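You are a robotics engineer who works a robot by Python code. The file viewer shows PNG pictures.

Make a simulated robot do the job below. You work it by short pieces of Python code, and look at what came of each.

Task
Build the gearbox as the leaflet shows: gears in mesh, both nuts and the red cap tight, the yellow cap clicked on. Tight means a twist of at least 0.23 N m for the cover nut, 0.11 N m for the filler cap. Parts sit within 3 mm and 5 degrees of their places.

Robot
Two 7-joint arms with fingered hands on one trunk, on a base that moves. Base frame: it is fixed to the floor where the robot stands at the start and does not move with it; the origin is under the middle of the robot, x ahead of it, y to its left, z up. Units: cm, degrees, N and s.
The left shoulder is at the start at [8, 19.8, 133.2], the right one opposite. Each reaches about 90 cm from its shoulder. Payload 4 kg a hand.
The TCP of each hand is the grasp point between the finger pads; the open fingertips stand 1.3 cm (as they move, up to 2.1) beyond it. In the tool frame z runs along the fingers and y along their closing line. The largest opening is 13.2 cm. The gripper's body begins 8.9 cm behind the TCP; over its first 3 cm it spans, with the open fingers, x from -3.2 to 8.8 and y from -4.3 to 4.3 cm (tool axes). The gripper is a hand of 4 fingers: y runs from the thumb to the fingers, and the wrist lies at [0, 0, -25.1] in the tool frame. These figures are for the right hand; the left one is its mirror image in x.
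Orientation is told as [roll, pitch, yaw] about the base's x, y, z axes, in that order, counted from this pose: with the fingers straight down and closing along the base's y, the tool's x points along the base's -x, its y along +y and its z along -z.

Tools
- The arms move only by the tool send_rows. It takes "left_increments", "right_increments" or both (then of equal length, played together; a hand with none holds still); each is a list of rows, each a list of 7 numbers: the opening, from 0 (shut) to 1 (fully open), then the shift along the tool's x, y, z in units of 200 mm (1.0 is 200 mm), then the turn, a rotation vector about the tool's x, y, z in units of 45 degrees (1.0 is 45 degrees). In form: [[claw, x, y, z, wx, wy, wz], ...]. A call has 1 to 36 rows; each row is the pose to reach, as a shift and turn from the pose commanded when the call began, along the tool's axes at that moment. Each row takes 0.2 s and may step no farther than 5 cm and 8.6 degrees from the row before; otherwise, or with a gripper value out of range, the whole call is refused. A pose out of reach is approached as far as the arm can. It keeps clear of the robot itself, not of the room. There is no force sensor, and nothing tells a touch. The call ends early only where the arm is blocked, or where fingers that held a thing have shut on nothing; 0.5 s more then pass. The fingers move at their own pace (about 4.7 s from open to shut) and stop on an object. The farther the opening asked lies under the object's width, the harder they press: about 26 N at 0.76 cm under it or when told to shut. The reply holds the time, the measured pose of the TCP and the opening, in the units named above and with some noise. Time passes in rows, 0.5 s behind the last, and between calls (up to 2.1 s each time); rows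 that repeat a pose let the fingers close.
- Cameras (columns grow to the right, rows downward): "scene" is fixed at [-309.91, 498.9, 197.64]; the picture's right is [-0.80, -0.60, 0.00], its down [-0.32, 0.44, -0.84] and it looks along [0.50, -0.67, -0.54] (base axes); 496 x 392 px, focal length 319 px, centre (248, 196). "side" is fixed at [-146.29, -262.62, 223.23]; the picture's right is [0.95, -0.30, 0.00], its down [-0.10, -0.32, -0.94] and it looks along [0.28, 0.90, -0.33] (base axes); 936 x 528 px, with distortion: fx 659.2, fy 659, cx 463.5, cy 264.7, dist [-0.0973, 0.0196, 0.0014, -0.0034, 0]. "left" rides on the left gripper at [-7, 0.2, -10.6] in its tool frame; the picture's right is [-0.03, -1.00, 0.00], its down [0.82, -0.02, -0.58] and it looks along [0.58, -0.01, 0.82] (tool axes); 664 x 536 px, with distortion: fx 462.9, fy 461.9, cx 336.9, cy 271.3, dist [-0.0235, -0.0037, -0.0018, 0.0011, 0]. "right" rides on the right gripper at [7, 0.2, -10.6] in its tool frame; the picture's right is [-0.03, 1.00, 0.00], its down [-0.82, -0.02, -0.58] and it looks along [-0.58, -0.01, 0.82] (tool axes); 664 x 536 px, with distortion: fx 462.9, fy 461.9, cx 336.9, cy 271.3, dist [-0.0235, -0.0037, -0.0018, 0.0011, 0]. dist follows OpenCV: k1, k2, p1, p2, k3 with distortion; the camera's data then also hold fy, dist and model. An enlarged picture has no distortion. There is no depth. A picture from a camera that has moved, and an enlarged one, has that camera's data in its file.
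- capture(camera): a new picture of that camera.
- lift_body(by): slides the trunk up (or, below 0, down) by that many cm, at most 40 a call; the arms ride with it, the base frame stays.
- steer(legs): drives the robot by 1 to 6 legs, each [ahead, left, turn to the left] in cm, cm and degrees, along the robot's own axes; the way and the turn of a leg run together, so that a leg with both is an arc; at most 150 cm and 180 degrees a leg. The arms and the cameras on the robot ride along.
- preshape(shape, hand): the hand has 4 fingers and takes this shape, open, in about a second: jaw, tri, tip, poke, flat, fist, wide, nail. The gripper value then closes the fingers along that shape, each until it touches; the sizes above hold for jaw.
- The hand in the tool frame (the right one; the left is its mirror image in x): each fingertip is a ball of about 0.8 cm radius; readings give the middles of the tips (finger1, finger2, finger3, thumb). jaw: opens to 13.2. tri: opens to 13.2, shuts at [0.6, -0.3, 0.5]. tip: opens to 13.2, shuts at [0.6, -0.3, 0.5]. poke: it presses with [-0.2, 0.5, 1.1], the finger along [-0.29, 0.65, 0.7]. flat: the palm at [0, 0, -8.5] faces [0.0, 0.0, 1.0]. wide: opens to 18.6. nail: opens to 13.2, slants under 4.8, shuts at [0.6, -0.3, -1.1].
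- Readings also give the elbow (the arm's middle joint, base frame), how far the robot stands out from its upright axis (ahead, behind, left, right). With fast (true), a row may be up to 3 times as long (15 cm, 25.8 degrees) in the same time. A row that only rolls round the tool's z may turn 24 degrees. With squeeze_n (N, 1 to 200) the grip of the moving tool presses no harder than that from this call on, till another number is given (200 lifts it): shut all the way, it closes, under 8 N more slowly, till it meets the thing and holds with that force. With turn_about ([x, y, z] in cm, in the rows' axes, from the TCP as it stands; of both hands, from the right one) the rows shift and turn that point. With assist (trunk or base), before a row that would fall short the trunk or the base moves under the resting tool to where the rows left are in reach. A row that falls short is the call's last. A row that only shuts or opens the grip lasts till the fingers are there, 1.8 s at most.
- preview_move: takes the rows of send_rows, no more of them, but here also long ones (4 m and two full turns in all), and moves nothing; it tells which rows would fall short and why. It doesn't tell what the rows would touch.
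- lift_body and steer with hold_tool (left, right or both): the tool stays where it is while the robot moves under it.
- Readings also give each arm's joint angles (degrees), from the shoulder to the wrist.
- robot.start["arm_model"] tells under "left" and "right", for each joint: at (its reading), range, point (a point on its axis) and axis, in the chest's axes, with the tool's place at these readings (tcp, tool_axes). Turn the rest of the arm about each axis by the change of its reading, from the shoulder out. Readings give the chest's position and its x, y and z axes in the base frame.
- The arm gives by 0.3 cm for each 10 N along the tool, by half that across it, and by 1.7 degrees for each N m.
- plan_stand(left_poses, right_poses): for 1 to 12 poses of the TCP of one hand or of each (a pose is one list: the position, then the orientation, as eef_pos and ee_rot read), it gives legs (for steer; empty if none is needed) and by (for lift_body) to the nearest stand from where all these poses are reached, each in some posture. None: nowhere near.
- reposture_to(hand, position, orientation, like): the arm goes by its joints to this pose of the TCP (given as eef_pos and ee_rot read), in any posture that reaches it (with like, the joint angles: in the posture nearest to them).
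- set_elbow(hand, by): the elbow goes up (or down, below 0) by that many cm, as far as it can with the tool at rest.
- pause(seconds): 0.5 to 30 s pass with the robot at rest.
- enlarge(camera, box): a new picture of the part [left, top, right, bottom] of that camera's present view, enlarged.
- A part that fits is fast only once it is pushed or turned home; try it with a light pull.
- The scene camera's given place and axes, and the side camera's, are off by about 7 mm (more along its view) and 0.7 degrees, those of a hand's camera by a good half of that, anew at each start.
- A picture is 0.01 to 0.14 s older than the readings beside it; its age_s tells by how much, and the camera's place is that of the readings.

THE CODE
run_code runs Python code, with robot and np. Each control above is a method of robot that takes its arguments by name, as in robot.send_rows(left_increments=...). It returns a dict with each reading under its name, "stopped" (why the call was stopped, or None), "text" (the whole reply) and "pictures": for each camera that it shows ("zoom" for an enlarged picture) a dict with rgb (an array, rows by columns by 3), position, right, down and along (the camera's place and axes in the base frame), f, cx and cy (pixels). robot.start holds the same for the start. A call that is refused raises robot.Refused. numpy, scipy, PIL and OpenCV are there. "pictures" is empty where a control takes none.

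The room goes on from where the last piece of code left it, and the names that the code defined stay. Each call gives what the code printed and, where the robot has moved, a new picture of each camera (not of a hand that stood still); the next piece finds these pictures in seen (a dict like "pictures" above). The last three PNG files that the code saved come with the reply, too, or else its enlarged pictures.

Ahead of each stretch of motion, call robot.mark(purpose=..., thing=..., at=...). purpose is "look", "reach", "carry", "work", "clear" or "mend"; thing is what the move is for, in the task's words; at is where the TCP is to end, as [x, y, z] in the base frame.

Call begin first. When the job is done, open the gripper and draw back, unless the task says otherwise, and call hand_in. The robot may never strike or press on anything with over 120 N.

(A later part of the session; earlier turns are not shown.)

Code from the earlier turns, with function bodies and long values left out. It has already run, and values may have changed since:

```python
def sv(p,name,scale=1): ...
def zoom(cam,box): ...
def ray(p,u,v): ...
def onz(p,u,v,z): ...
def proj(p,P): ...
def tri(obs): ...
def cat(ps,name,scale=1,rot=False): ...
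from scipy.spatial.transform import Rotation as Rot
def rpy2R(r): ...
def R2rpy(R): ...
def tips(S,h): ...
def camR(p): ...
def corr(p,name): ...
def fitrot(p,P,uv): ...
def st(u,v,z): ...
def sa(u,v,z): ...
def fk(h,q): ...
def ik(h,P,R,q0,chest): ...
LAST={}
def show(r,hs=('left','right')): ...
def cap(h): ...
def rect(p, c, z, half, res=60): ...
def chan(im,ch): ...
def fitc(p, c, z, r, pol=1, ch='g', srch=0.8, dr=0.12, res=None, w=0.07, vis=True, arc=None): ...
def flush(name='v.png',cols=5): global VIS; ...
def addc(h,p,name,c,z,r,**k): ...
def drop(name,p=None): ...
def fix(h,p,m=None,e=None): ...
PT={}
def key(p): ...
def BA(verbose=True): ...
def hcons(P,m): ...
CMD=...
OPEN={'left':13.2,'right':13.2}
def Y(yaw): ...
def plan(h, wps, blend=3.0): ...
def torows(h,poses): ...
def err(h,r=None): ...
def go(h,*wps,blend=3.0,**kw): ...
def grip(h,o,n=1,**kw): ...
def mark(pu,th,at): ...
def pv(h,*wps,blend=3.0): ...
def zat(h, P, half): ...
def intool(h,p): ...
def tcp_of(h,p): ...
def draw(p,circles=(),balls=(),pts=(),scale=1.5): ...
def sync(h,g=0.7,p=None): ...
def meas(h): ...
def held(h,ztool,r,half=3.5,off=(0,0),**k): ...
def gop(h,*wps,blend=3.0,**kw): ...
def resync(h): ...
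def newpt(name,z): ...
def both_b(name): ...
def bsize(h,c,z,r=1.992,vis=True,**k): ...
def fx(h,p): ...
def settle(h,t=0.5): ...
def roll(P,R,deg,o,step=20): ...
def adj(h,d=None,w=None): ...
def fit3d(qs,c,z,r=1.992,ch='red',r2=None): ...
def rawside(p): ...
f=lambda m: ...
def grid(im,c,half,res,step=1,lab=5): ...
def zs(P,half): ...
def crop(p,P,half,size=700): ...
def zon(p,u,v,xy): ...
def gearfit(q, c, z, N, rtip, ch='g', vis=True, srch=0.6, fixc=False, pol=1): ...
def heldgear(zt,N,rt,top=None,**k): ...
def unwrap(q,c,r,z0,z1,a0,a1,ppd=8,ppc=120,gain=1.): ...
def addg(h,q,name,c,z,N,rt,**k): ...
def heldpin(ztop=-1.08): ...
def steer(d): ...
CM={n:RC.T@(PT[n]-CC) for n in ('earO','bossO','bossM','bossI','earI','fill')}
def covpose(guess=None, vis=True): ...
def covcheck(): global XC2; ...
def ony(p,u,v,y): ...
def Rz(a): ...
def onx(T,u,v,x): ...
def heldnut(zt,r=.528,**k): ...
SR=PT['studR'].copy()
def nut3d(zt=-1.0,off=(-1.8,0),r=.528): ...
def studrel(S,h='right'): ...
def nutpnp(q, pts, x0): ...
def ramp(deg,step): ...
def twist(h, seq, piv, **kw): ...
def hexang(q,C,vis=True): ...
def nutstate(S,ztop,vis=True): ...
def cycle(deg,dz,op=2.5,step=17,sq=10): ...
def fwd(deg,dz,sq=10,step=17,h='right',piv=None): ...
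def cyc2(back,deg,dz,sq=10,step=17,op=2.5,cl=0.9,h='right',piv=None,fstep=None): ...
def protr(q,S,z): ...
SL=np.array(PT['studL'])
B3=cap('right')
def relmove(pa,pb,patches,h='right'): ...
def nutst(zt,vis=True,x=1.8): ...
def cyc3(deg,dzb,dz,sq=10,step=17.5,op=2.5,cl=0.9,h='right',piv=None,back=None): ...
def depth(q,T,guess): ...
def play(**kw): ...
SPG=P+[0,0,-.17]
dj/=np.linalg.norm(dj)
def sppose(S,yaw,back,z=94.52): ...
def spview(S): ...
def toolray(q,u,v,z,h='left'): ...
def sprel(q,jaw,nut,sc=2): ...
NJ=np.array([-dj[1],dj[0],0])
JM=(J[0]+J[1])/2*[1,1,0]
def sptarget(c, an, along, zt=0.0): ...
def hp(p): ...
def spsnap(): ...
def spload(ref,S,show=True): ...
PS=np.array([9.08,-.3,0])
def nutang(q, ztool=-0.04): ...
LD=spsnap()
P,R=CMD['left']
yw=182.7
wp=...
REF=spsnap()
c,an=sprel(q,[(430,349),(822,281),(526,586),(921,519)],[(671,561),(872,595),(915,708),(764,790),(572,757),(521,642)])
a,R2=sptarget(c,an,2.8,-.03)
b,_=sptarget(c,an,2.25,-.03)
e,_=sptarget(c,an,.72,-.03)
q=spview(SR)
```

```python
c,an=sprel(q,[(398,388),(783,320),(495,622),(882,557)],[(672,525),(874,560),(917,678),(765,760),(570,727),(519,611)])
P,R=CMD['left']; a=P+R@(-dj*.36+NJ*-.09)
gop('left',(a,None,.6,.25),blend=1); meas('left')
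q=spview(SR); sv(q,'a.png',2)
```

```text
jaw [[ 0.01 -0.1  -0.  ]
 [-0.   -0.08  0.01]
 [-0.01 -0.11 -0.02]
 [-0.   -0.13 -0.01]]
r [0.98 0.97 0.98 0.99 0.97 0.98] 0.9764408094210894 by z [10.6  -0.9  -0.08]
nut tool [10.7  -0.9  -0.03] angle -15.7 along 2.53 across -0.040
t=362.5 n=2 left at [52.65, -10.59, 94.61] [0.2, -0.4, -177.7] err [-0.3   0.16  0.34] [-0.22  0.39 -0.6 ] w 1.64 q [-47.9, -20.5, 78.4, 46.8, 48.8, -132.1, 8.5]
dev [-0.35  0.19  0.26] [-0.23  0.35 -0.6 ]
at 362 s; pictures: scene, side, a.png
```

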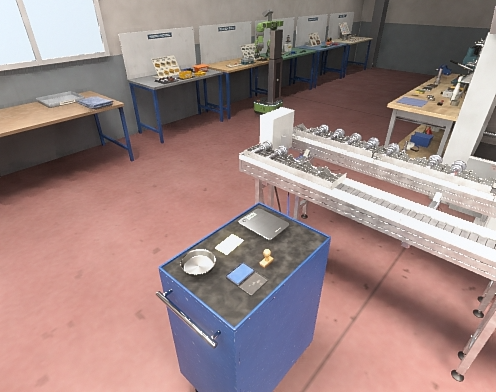

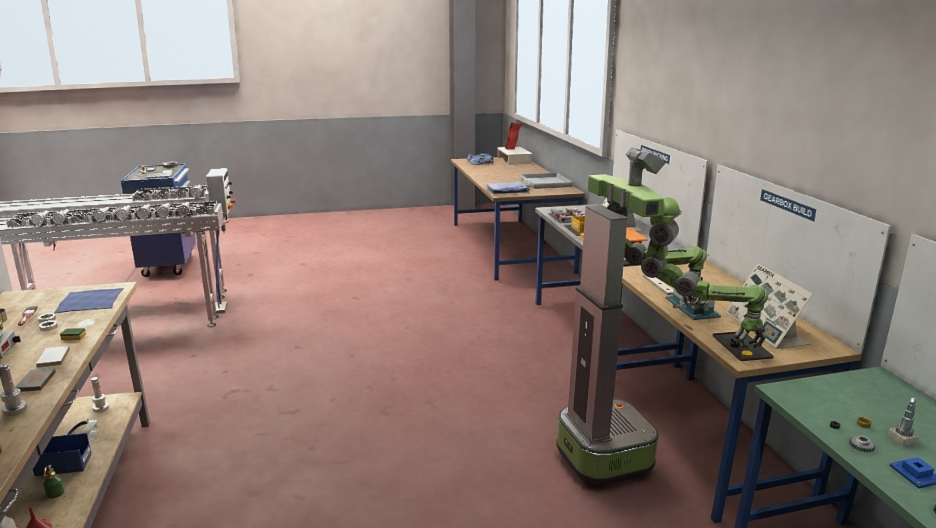

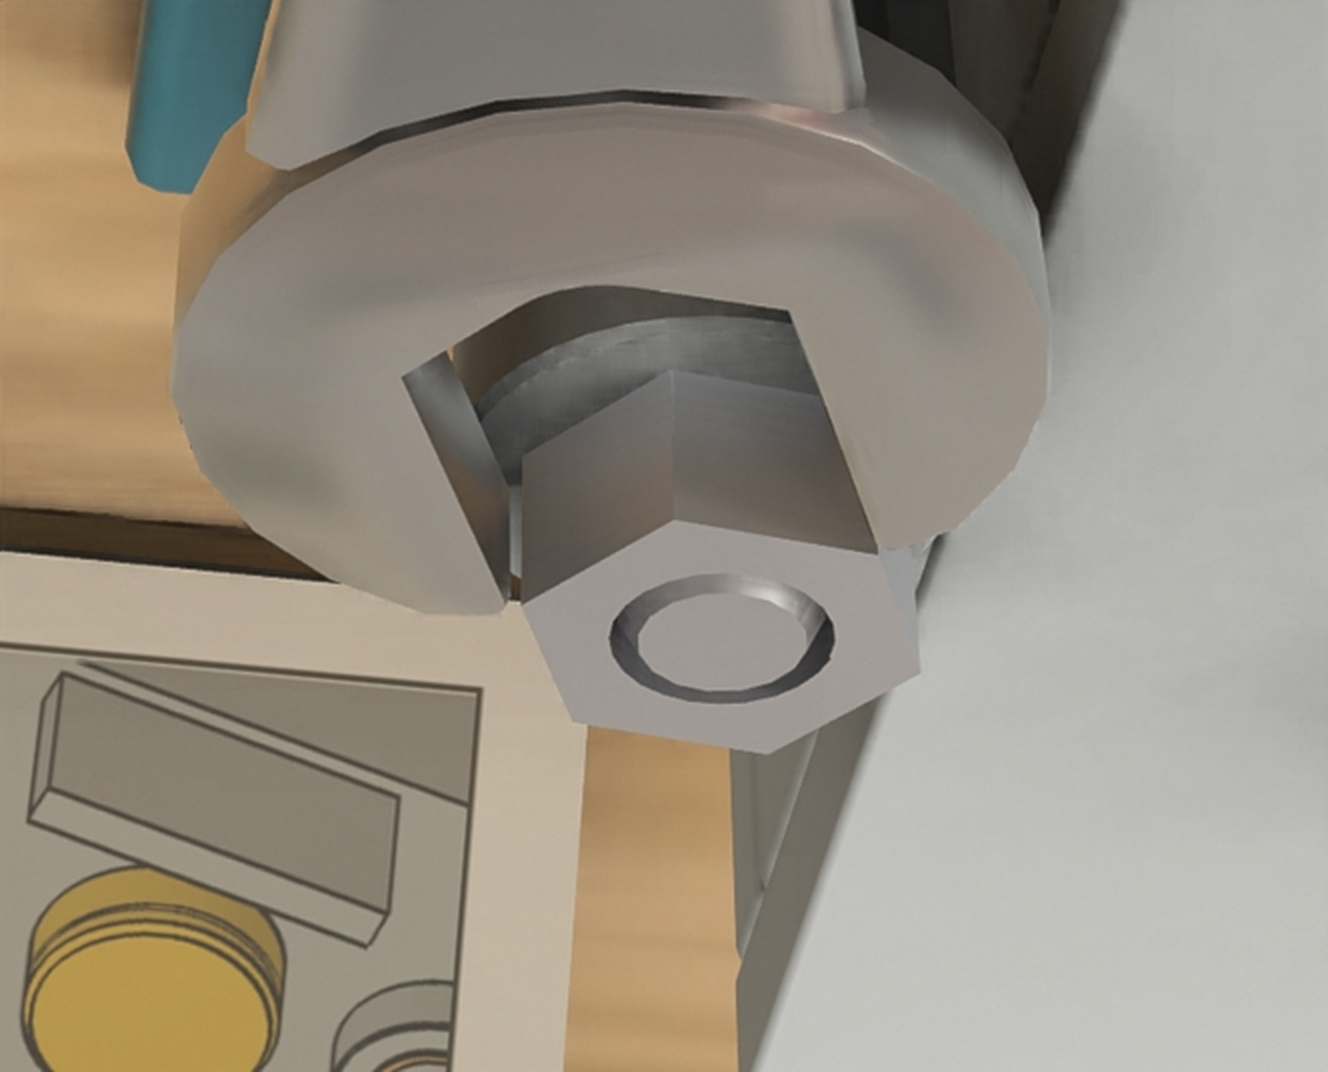

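```python
c,an=sprel(q,[(402,377),(790,310),(499,612),(887,549)],[(676,519),(878,554),(921,672),(768,754),(574,721),(522,605)]); spload(REF,SR,False)
P,R=CMD['left']; a=P+R@(-dj*.15+NJ*-.04)
gop('left',(a,None,.6,.25),blend=1); meas('left')
q=spview(SR); sv(q,'a.png',2)
```

```text
jaw [[ 0.06 -0.01 -0.  ]
 [ 0.05 -0.02  0.01]
 [ 0.06 -0.02 -0.02]
 [ 0.08 -0.06 -0.01]]
r [0.98 0.97 0.98 0.99 0.97 0.98] 0.978668858393612 by z [10.61 -0.81 -0.15]
nut tool [10.66 -0.81 -0.11] angle -15.5 along 2.43 across -0.043
shift 0.0025 cm (~0.3 N, ~0.03 Nm) slide -0.021 turn in grip 0.22 deg | nut tool [ 8.75 -0.22 -0.04] angle 19.0 lag 1.5 yaw -177.69 0.99 0.99
t=363.2 n=2 left at [52.56, -10.62, 94.46] [0.3, -0.3, -177.5] err [-0.23  0.14  0.19] [-0.31  0.29 -0.4 ] w 1.64 q [-48.1, -20.8, 78.7, 46.8, 48.8, -132.2, 8.9]
dev [-0.25  0.18  0.27] [-0.22  0.29 -0.38]
at 363 s; pictures: scene, side, a.png
```

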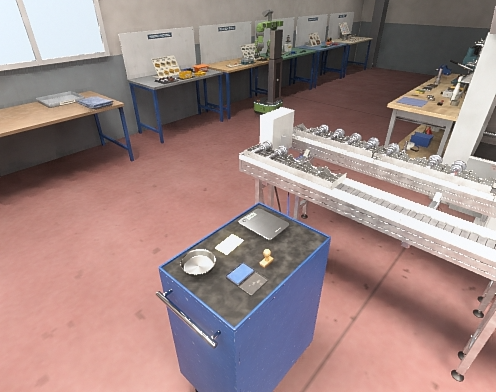

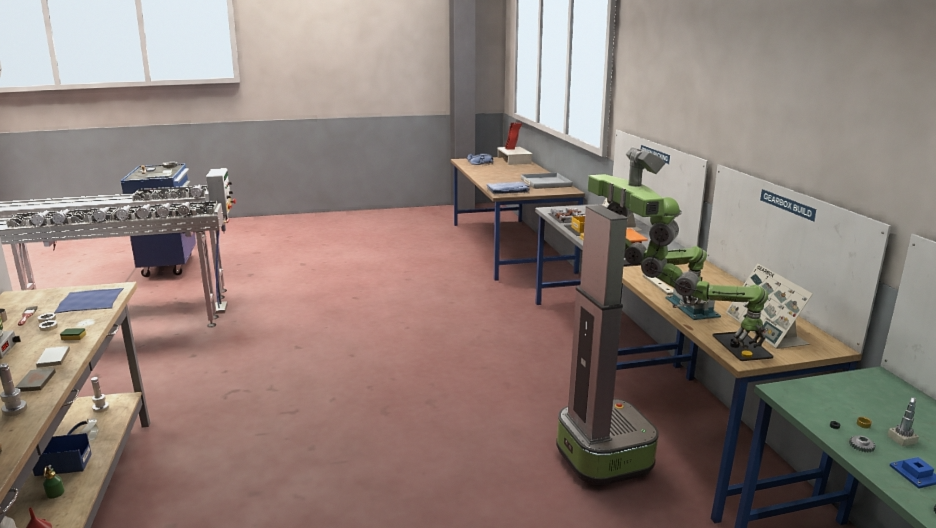

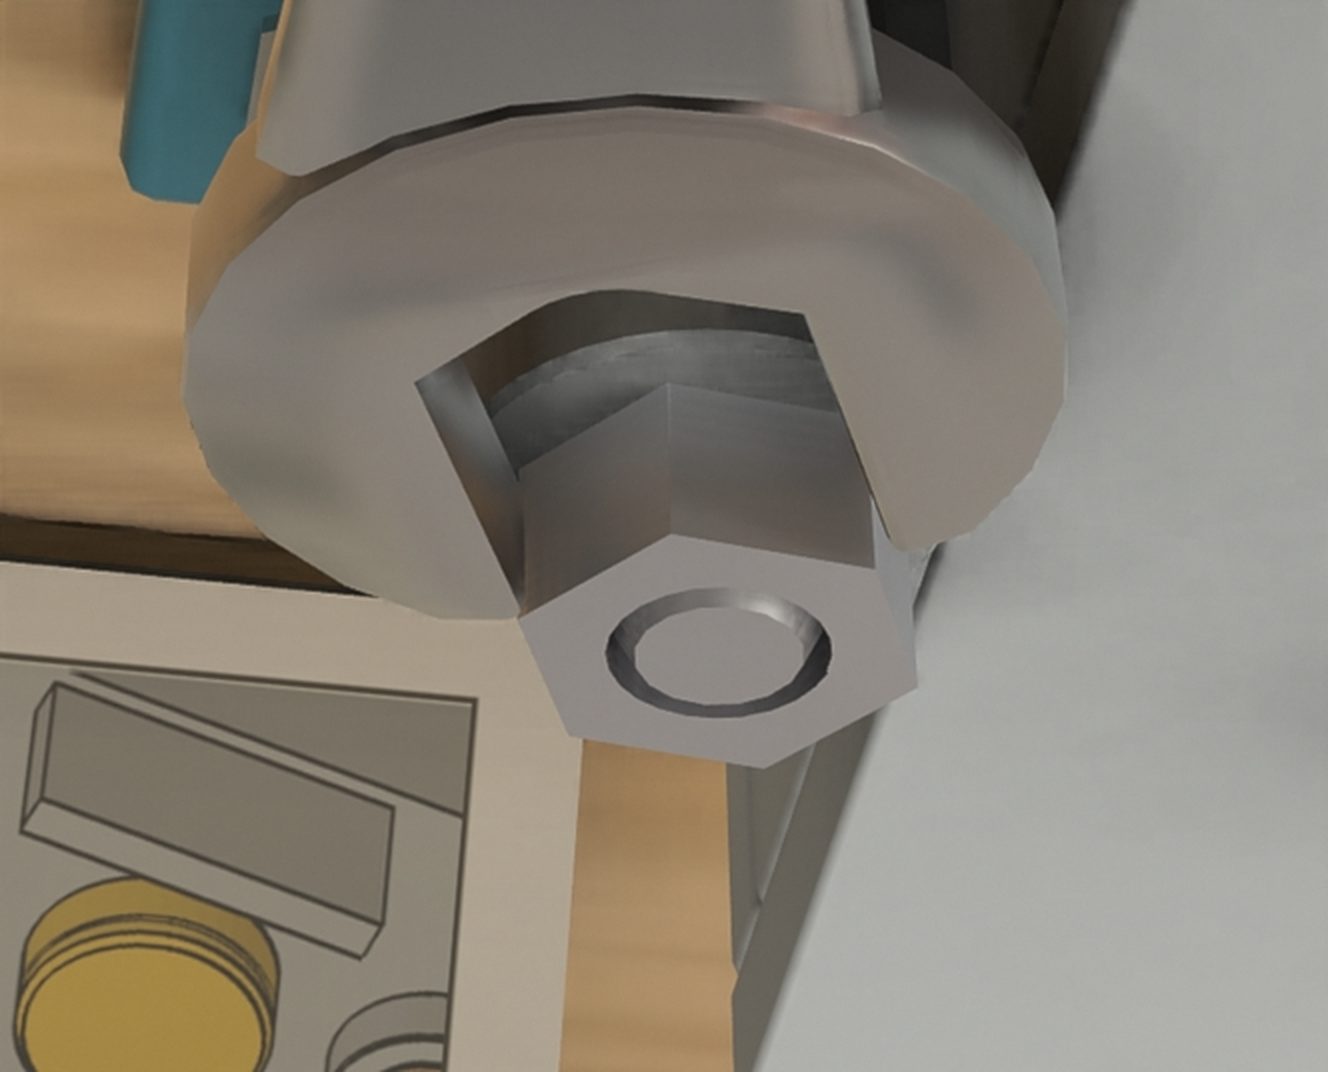

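```python
c,an=sprel(q,[(415,383),(805,315),(513,617),(905,551)],[(672,533),(874,569),(917,686),(765,769),(570,735),(518,619)]); REF=spsnap()
print(REF[0]['rgb'].shape)
```

```text
jaw [[ 0.01 -0.06 -0.  ]
 [ 0.   -0.05  0.01]
 [-0.01 -0.07 -0.02]
 [-0.02 -0.1  -0.01]]
r [0.99 0.97 0.98 1.   0.98 0.99] 0.9859517406680243 by z [10.88 -0.78  0.02]
nut tool [10.8  -0.78 -0.03] angle -15.4 along 2.59 across 0.076
(536, 664, 3)
at 363 s; pictures: 1260_zoom.png, 1261_zoom.png
```

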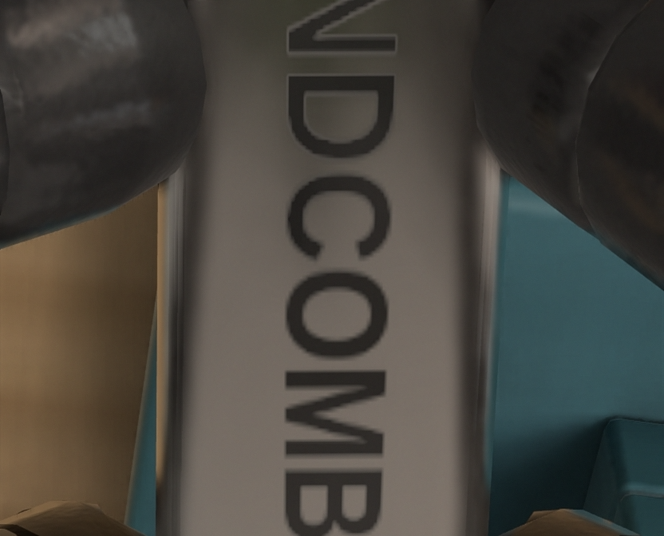

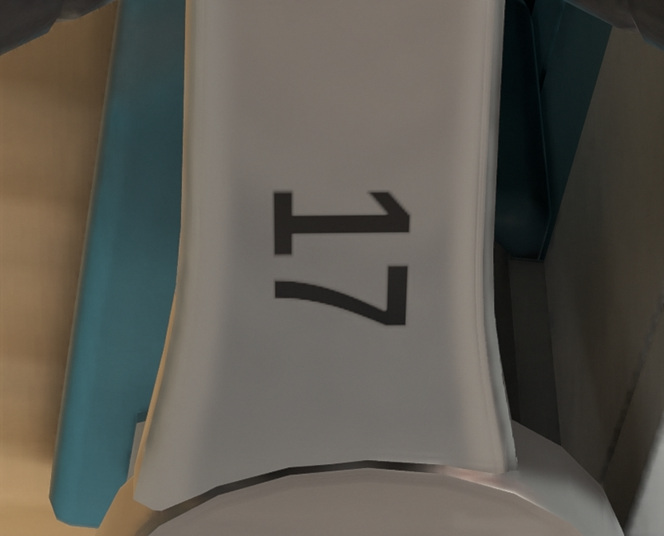

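```python
P,R=CMD['left']; a=P+R@(dj*.5+NJ*.015)
gop('left',(a,None,.6,.25),blend=1); meas('left')
q=spview(SR); sv(q,'a.png',2); spload(REF,SR,False)
```

```text
t=364.0 n=3 left at [52.88, -10.48, 94.62] [0.3, -0.4, -177.5] err [-0.39  0.13  0.35] [-0.32  0.39 -0.4 ] w 1.64 q [-47.4, -20.0, 78.2, 46.4, 48.8, -132.1, 8.2]
dev [-0.36  0.14  0.31] [-0.27  0.35 -0.45]
shift 0.0001 cm (~0.0 N, ~0.00 Nm) slide -0.000 turn in grip 0.01 deg | nut tool [ 8.9  -0.69 -0.04] angle 48.5 lag -29.1 yaw -177.60 1.0 1.0
at 364 s; pictures: scene, left, side, a.png
```

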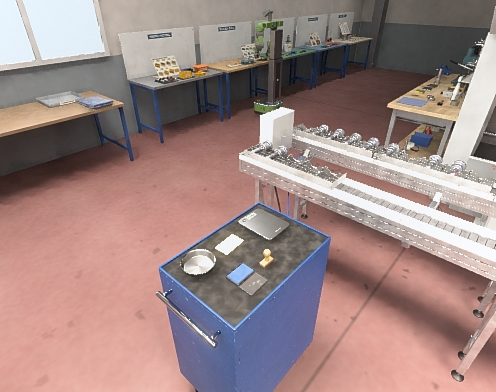

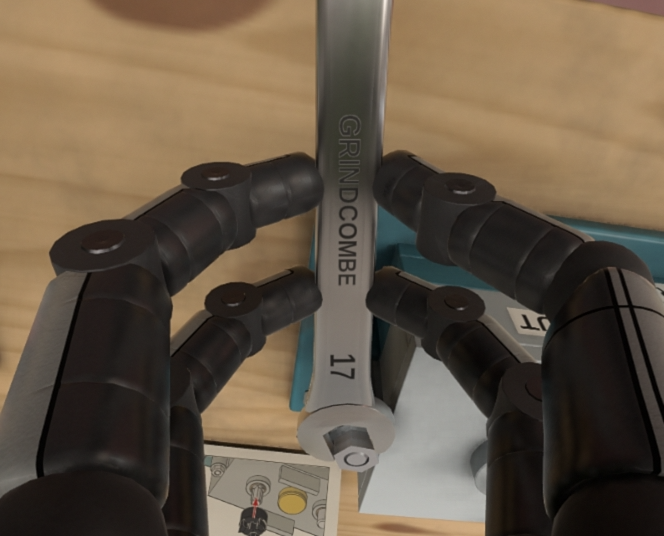

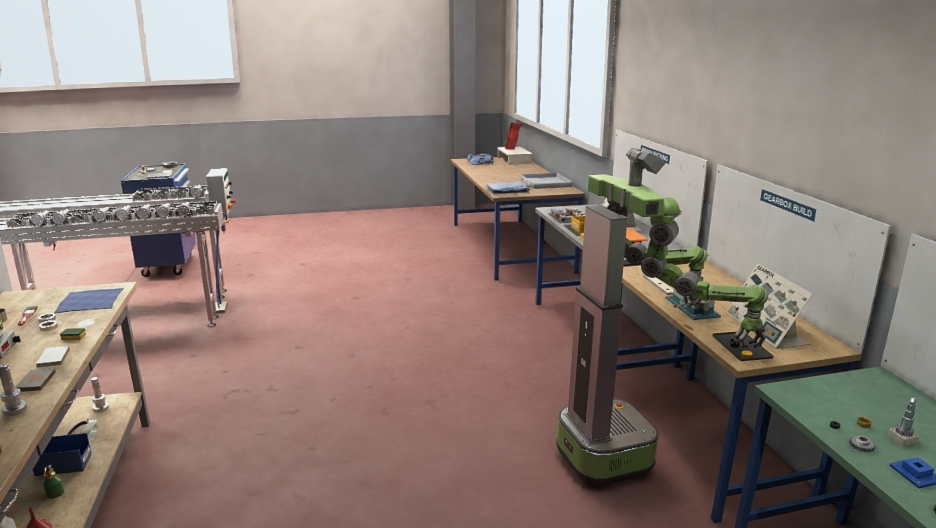

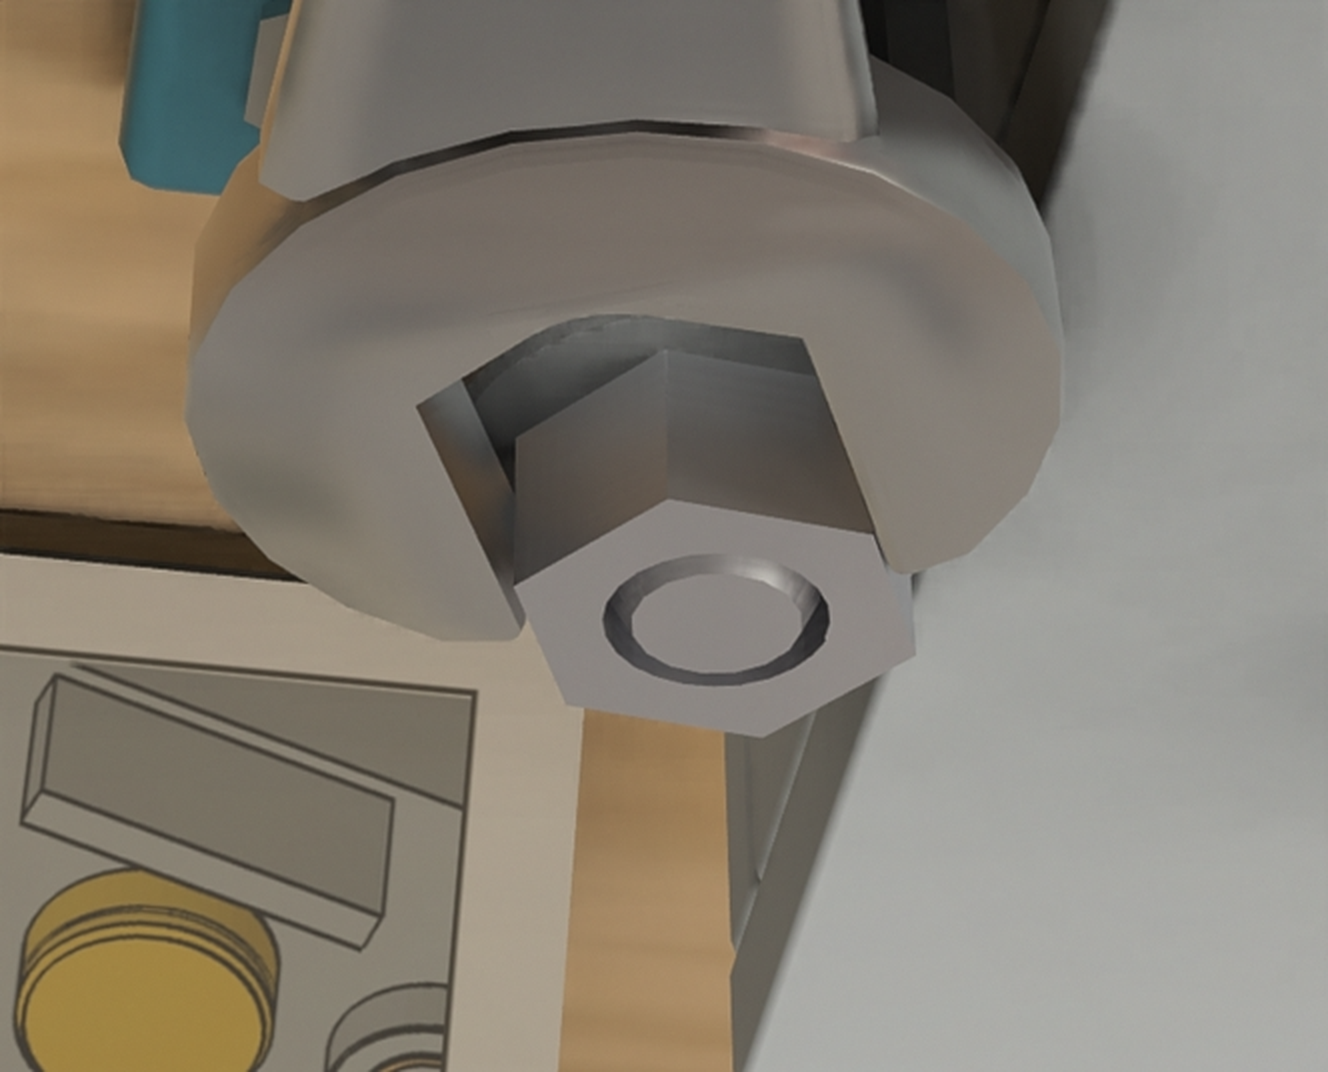

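```python
c,an=sprel(q,[(416,406),(802,338),(514,638),(900,573)],[(669,499),(872,534),(916,654),(763,738),(566,704),(514,586)])
al=(c-JM)@dj; P,R=CMD['left']; a=P+R@(dj*(al-.74))
gop('left',(a,None,.6,.5),blend=1); s,a,q=spload(REF,SR,False); nutang(q); q0=q
assert abs(s)<.01
twist('left',[(.6,x,0) for x in (2,4.5,7,9)],PS); s,a,q=spload(REF,SR,False); nutang(q)
cat([q0,q],'a.png',1.3)
```

```text
jaw [[ 0.01 -0.05 -0.  ]
 [-0.   -0.05  0.01]
 [-0.02 -0.07 -0.02]
 [-0.02 -0.09 -0.01]]
r [0.97 0.97 0.98 0.99 0.97 0.98] 0.9779096165388026 by z [10.3  -0.74 -0.06]
nut tool [10.36 -0.75 -0.02] angle -15.6 along 2.17 across -0.013
t=365.2 n=4 left at [54.15, -10.11, 94.57] [0.3, -0.4, -177.4] err [-0.5   0.06  0.3 ] [-0.32  0.39 -0.3 ] w 1.68 q [-45.7, -18.0, 77.1, 45.4, 48.7, -131.9, 6.4]
shift -0.0027 cm (~-0.4 N, ~0.03 Nm) slide 0.008 turn in grip 0.25 deg | nut tool [ 9.03 -0.32 -0.04] angle 18.0 lag 0.2 yaw -177.45 1.0 0.99
nut edges [np.float64(17.6), np.float64(18.2), np.float64(17.8), np.float64(18.0)] 17.9
t=366.5 n=4 left at [54.18, -8.76, 94.53] [0.1, -0.3, 173.8] err [-0.46 -0.02  0.26] [-0.07  0.31 -0.11] w 1.73 j7 -2.9 tips [[-1.81, 1.3, 0.28], [1.72, 1.37, 0.39], [1.75, -1.36, 0.35], [-1.79, -1.29, 0.42]]
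shift 0.0132 cm (~1.8 N, ~0.16 Nm) slide 0.012 turn in grip 0.18 deg | nut tool [ 8.99 -0.31 -0.04] angle 11.5 lag 2.6 yaw 173.70 0.99 0.99
nut edges [np.float64(11.3), np.float64(11.7), np.float64(11.5), np.float64(11.5)] 11.5
at 366 s; pictures: scene, left, side, a.png
```

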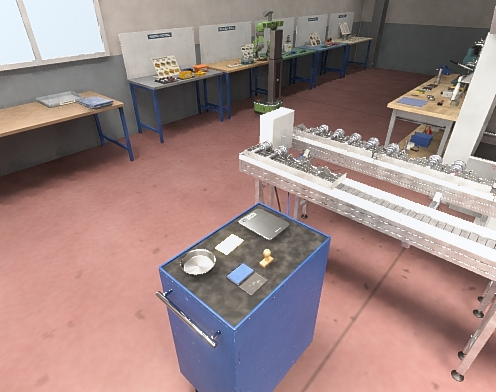

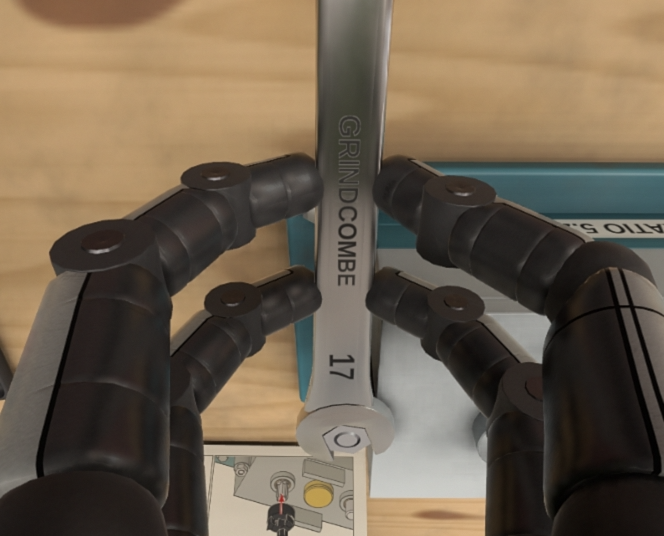

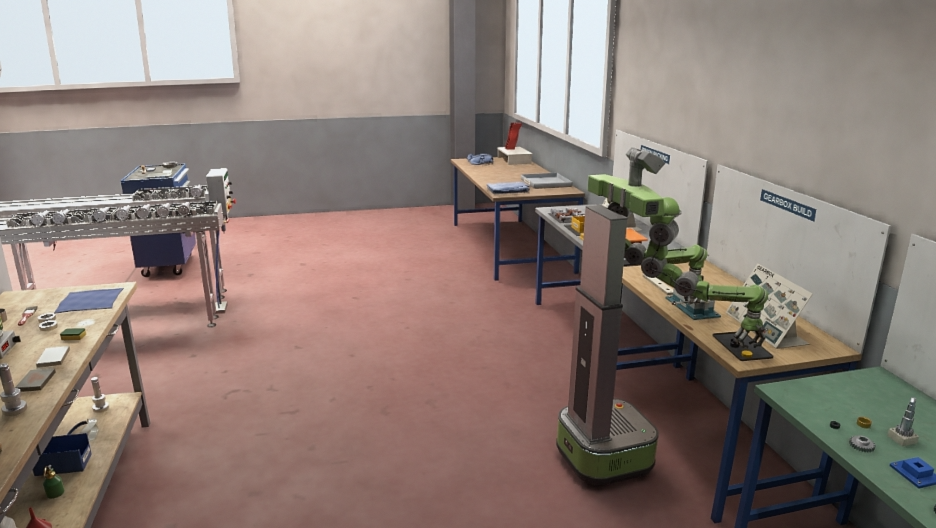

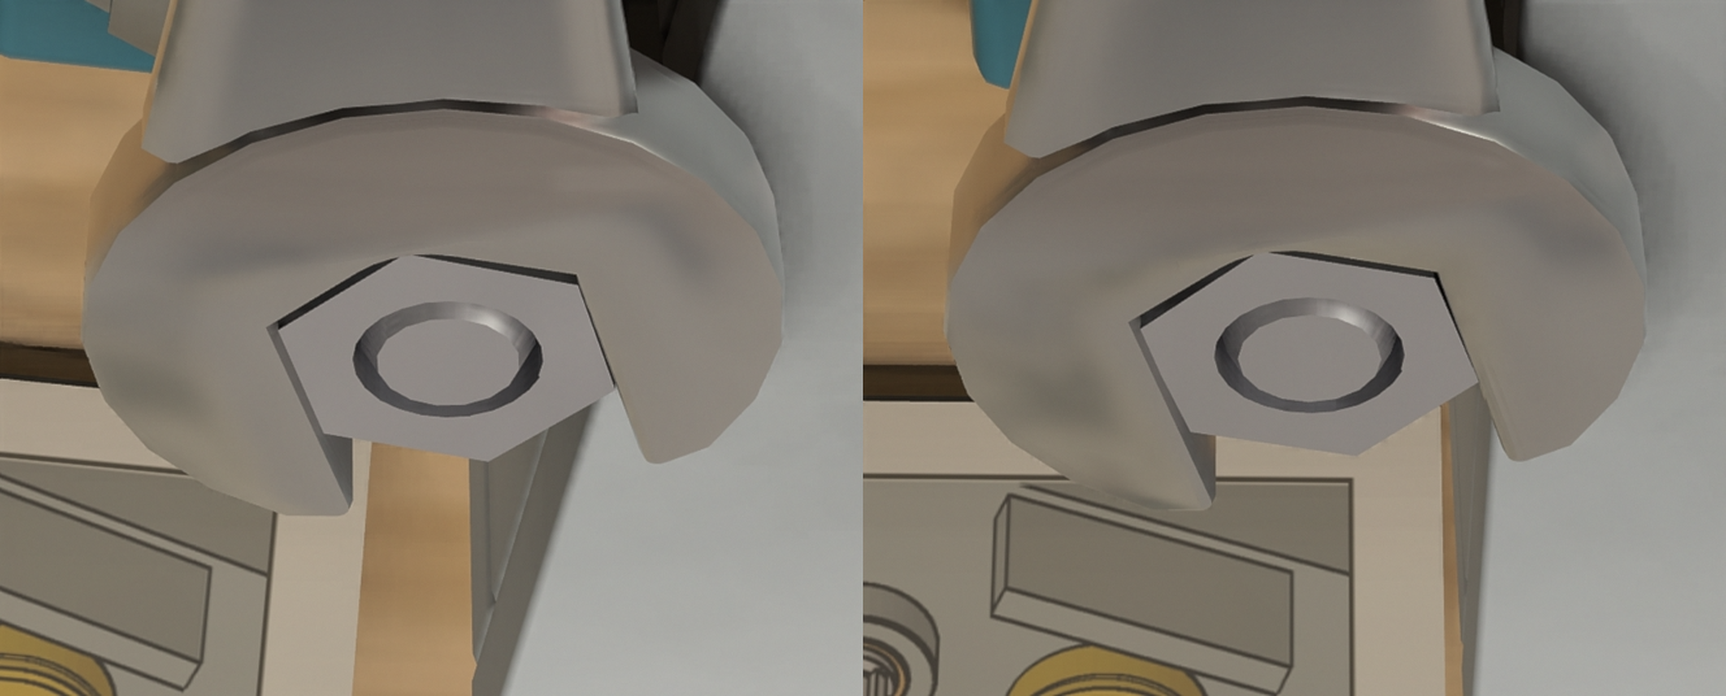

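```python
b=fix('right',B3); W=fix('left',cap('left'))
for z in (93.55,93.75): print(z,[onz(b,u,v,z) for u,v in [(383,104),(660,108),(380,95),(660,100),(361,433)]])
print([k for k in PT], CM)
z=fix('left',zoom('left',[360,200,480,297])); sv(z,'a.png',1.5); Z0=z
s=zs(SR+[-4,2,0],3); sv(s,'s.png',1.8)
```

```text
93.55 [array([57.62, -7.8 , 93.55]), array([58.1 , -1.56, 93.55]), array([57.42, -7.86, 93.55]), array([57.92, -1.62, 93.55]), array([69.51, -8.73, 93.55])]
93.75 [array([57.57, -7.81, 93.75]), array([58.03, -1.69, 93.75]), array([57.37, -7.87, 93.75]), array([57.86, -1.75, 93.75]), array([69.23, -8.73, 93.75])]
['b1', 'darkTop', 'nut1', 'nut2', 'pinTop', 'seatL', 'seatM', 'seatR', 'studL', 'studR', 'b2', 'hb', 'hb2', 'brTop', 'hd', 'bossI', 'bossM', 'bossO', 'earI', 'earO', 'fill'] {'earO': array([-12.1,   0. ,  -0. ]), 'bossO': array([-4.98,  0.03,  1.07]), 'bossM': array([1.03, 0.02, 1.08]), 'bossI': array([6.53, 0.  , 1.08]), 'earI': array([12.1,  0. ,  0. ]), 'fill': array([7.21, 3.63, 0.  ])}
at 366 s; pictures: a.png, s.png
```

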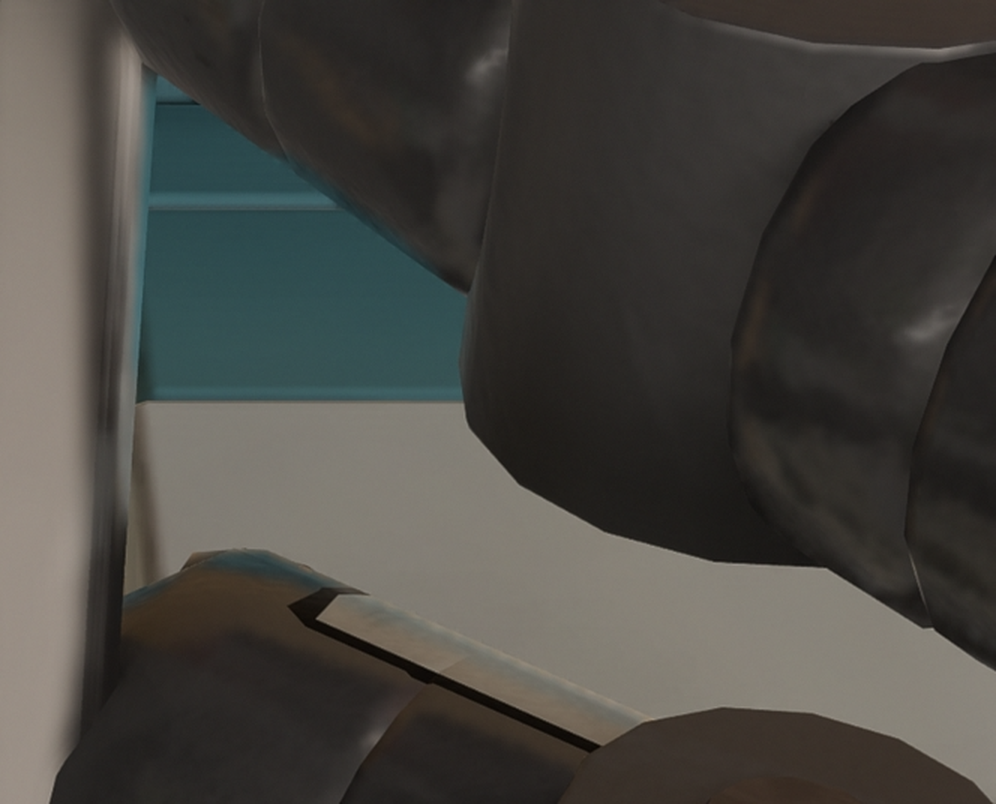

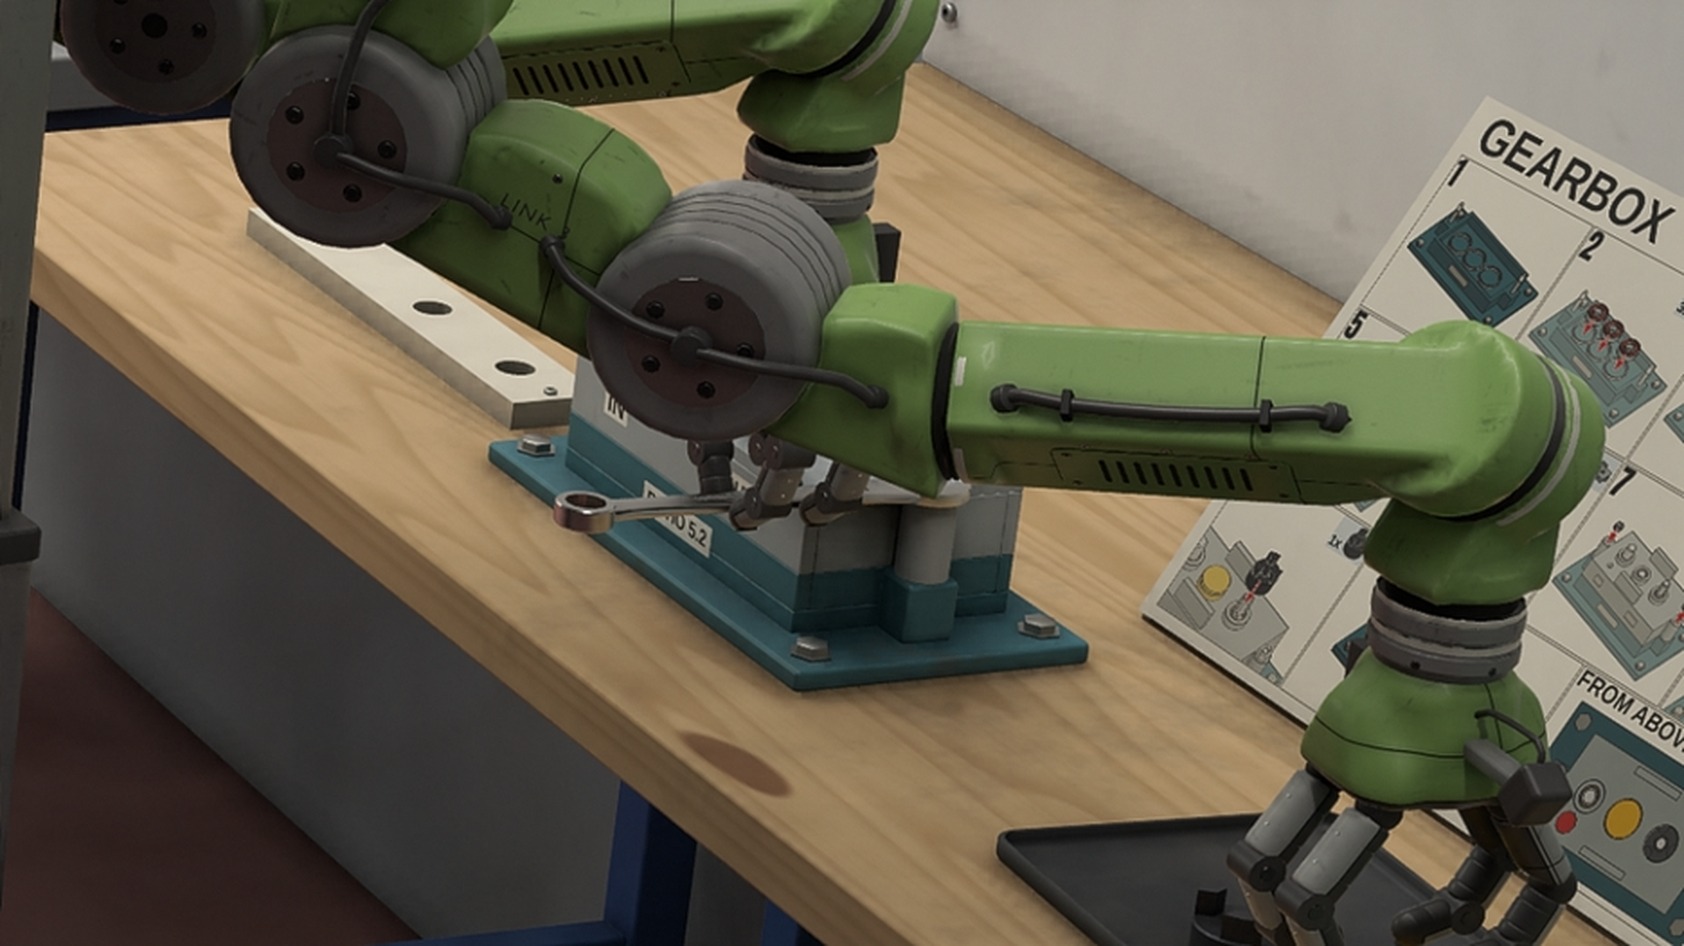

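```python
def spturn(deg,tilt=0,n=None):
    P,R=CMD['left']; c=P+R@(PS+[0,0,.3]); rows=[]
    for f in (ramp(deg,3.2)/deg if n is None else np.arange(1,n+1)/n):
        R2=Rot.from_rotvec([0,0,-np.radians(deg*f)]).as_matrix()@R@Rot.from_rotvec(NJ*np.radians(-tilt*f)).as_matrix(); rows.append((c-R2@(PS+[0,0,.3]),R2,.6))
    return play(left=rows)
spturn(15,3.5); s,a,q=spload(REF,SR,False); nutang(q); meas('left'); sv(q,'a.png',1.5)
```

```text
t=368.2 n=6 left at [54.82, -6.52, 94.84] [1.3, -3.4, 158.8] err [-0.34 -0.1   0.03] [-0.35  0.16 -0.06] w 1.73 q [-40.1, -20.5, 77.8, 48.4, 55.7, -139.0, -17.2]
shift 0.0277 cm (~3.8 N, ~0.34 Nm) slide -0.004 turn in grip 0.01 deg | nut tool [ 9.06 -0.33 -0.05] angle 57.0 lag 3.0 yaw 158.83 0.97 0.98
nut edges [np.float64(57.0), np.float64(57.6), np.float64(57.0), np.float64(57.0)] 57.0
dev [-0.37  0.02  0.04] [-0.33  0.21 -0.04]
at 368 s; pictures: scene, left, side, a.png
```

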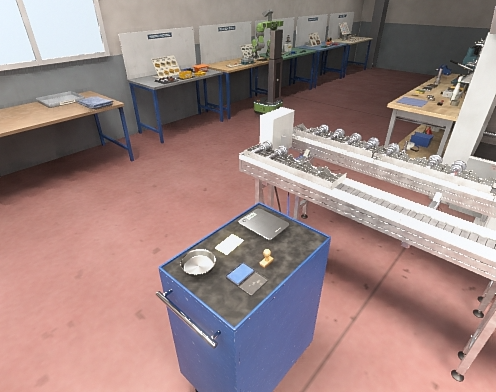

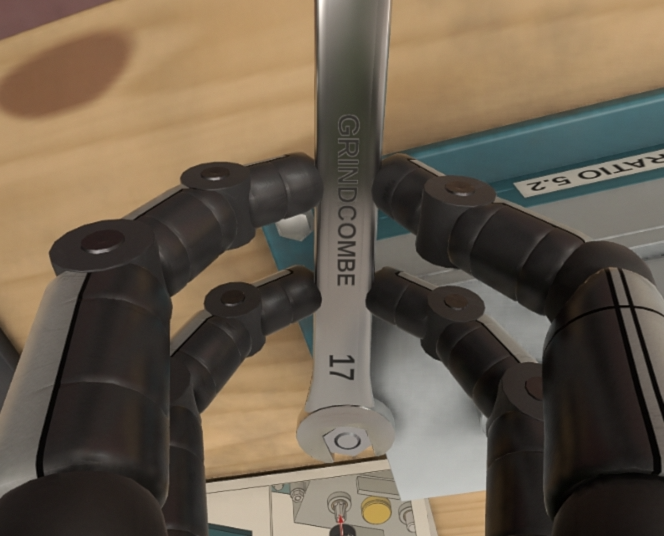

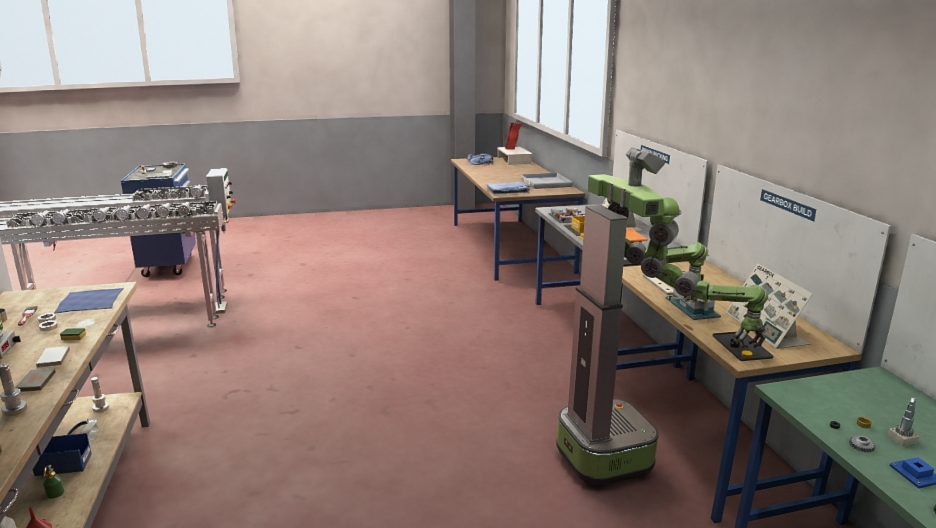

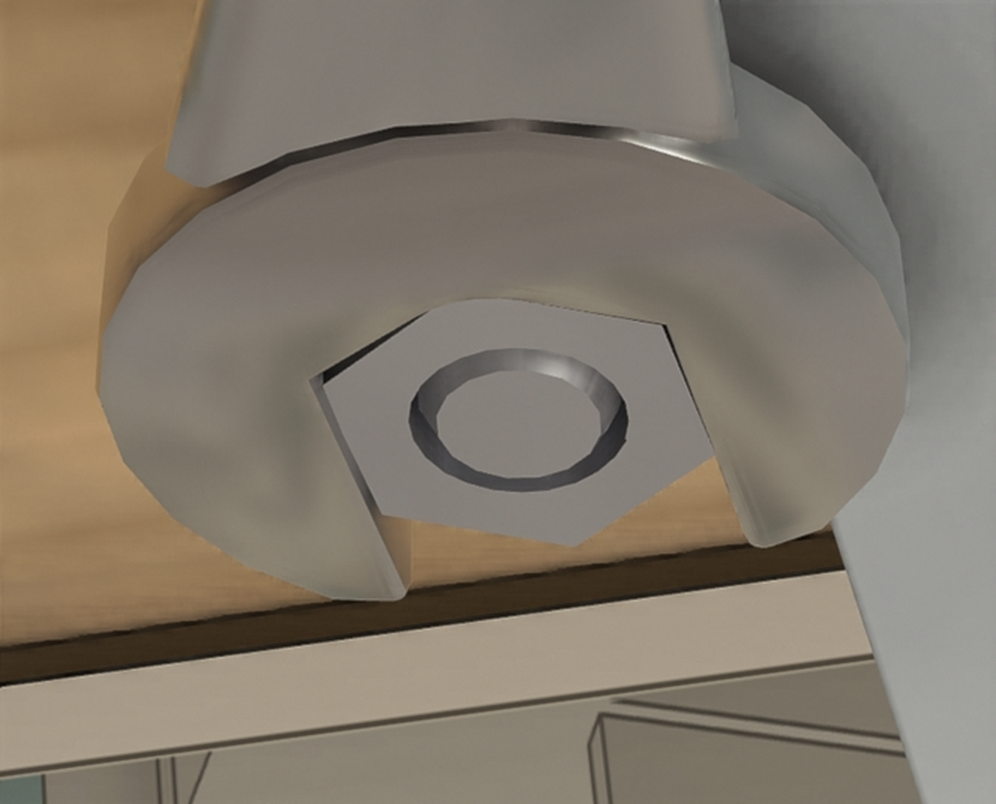

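```python
spturn(9,0.4); s,a,q=spload(REF,SR,False); nutang(q); meas('left'); sv(q,'a.png',1); LD=spsnap()
```

```text
t=369.3 n=4 left at [55.27, -5.15, 95.01] [1.2, -3.9, 149.7] err [-0.46 -0.03  0.14] [-0.08  0.21 -0.16] w 1.71 q [-38.5, -20.4, 77.1, 49.4, 57.0, -141.6, -26.1]
shift 0.0368 cm (~5.0 N, ~0.45 Nm) slide 0.001 turn in grip -0.35 deg | nut tool [ 9.01 -0.38 -0.05] angle 48.5 lag 3.6 yaw 149.72 0.97 0.99
nut edges [np.float64(48.7), np.float64(48.7), np.float64(50.3), np.float64(48.1)] 48.7
dev [-0.44  0.01  0.13] [-0.14  0.24 -0.14]
at 369 s; pictures: scene, left, side, a.png
```

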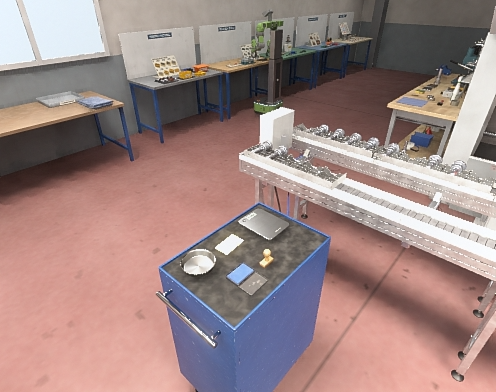

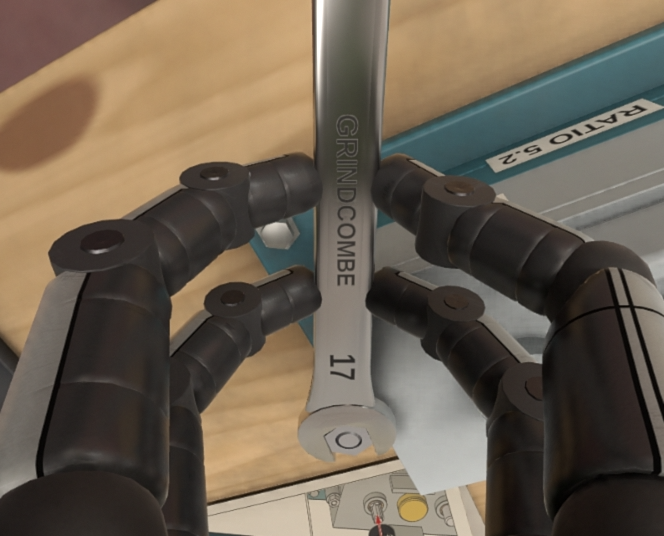

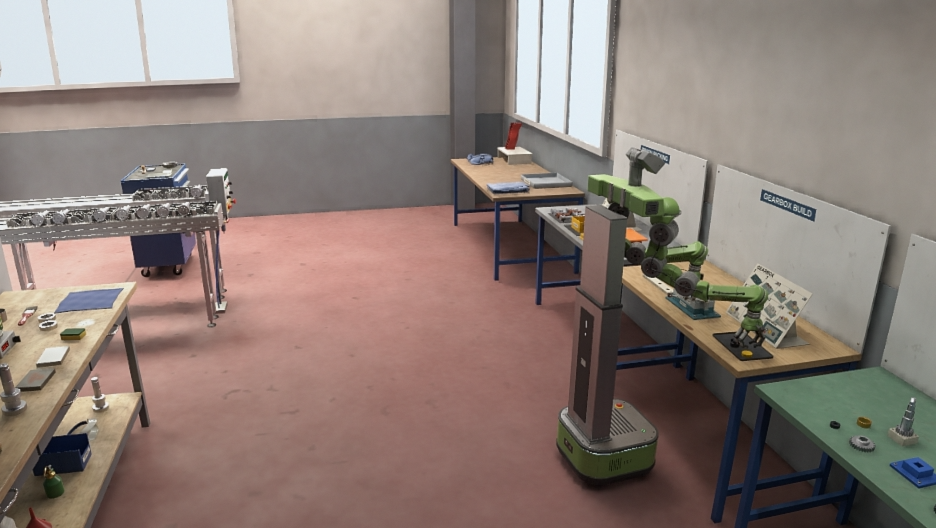

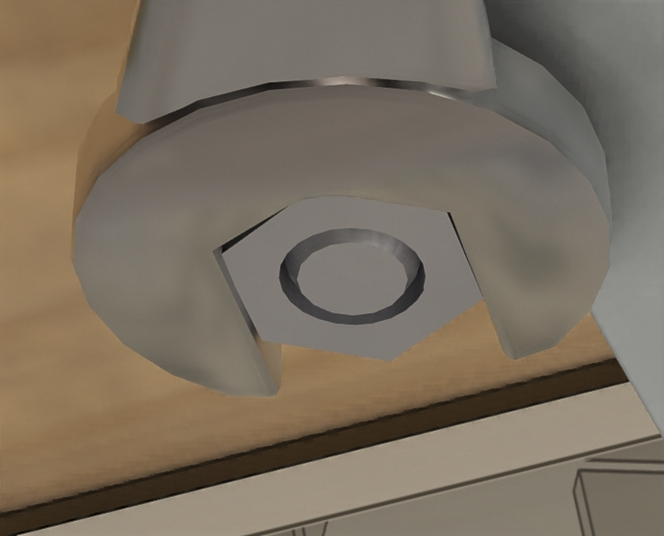

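```python
spturn(-3.8,0,2); s,a,q=spload(REF,SR,False); nutang(q)
assert abs(s)<.008
mark('carry','spanner',SPG)
r=robot.preshape(shape='jaw',hand='right'); OPEN['right']=13.2; print(r['time_s'],r['right_width'])
P,R=CMD['left']
wp=[(P-R@dj*3.0,None,.6,1.0),([54.5,1,100],143,.6,3.5),([66,24,100],108,.6,4.3),([77,38.5,93],86,.6,3.8),(SPG+[0,0,1.6],85,.6,1.8)]
pl=plan('left',wp); pr=[(CMD['right'][0],CMD['right'][1],4.9)]*len(pl)
t=robot.preview_move(left_increments=torows('left',pl+[(SPG,Y(85),.6)]))['text'].split('\n')[0]; print(len(pl),t)
if 'every row' in t:
    play(left=pl,right=pr); meas('left'); print(LAST['chest position']); q=zat('left',[77.5,33.2,87],3.2); sv(q,'a.png',1)
```

```text
t=370.2 n=2 left at [55.04, -5.55, 95.13] [1.1, -4.1, 153.2] err [-0.43  0.11  0.26] [ 0.08  0.34 -0.47] w 1.74 q [-39.1, -20.2, 77.9, 48.1, 56.8, -141.0, -22.4]
shift 0.0031 cm (~0.4 N, ~0.04 Nm) slide 0.013 turn in grip 0.60 deg | nut tool [ 9.   -0.24 -0.04] angle 49.0 lag 0.5 yaw 153.27 0.98 0.99
nut edges [np.float64(48.9), np.float64(49.1), np.float64(49.5), np.float64(48.3)] 49.0
371.1 12.6
21 every row is in reach
t=375.8 n=21 left at [77.86, 40.13, 88.79] [0.5, 0.3, 85.2] err [-0.19  0.03 -0.09] [-0.26  0.52  0.2 ] w 1.74 q [21.3, 35.7, 21.7, 33.5, 36.4, -111.5, -170.0]
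t=375.8 n=21 right at [54.51, -52.38, 90.04] [-0.1, -0.1, 81.9] err [-0.19 -0.08  0.04] [ 0.09 -0.11 -0.1 ] w 4.85 q [48.7, -10.8, 67.8, 41.6, 138.3, 121.9, -82.4]
dev [-0.25  0.07 -0.11] [-0.24  0.55  0.11]
[17.64, -0.05, 136.95]
at 376 s; pictures: scene, right, left, side, a.png
```

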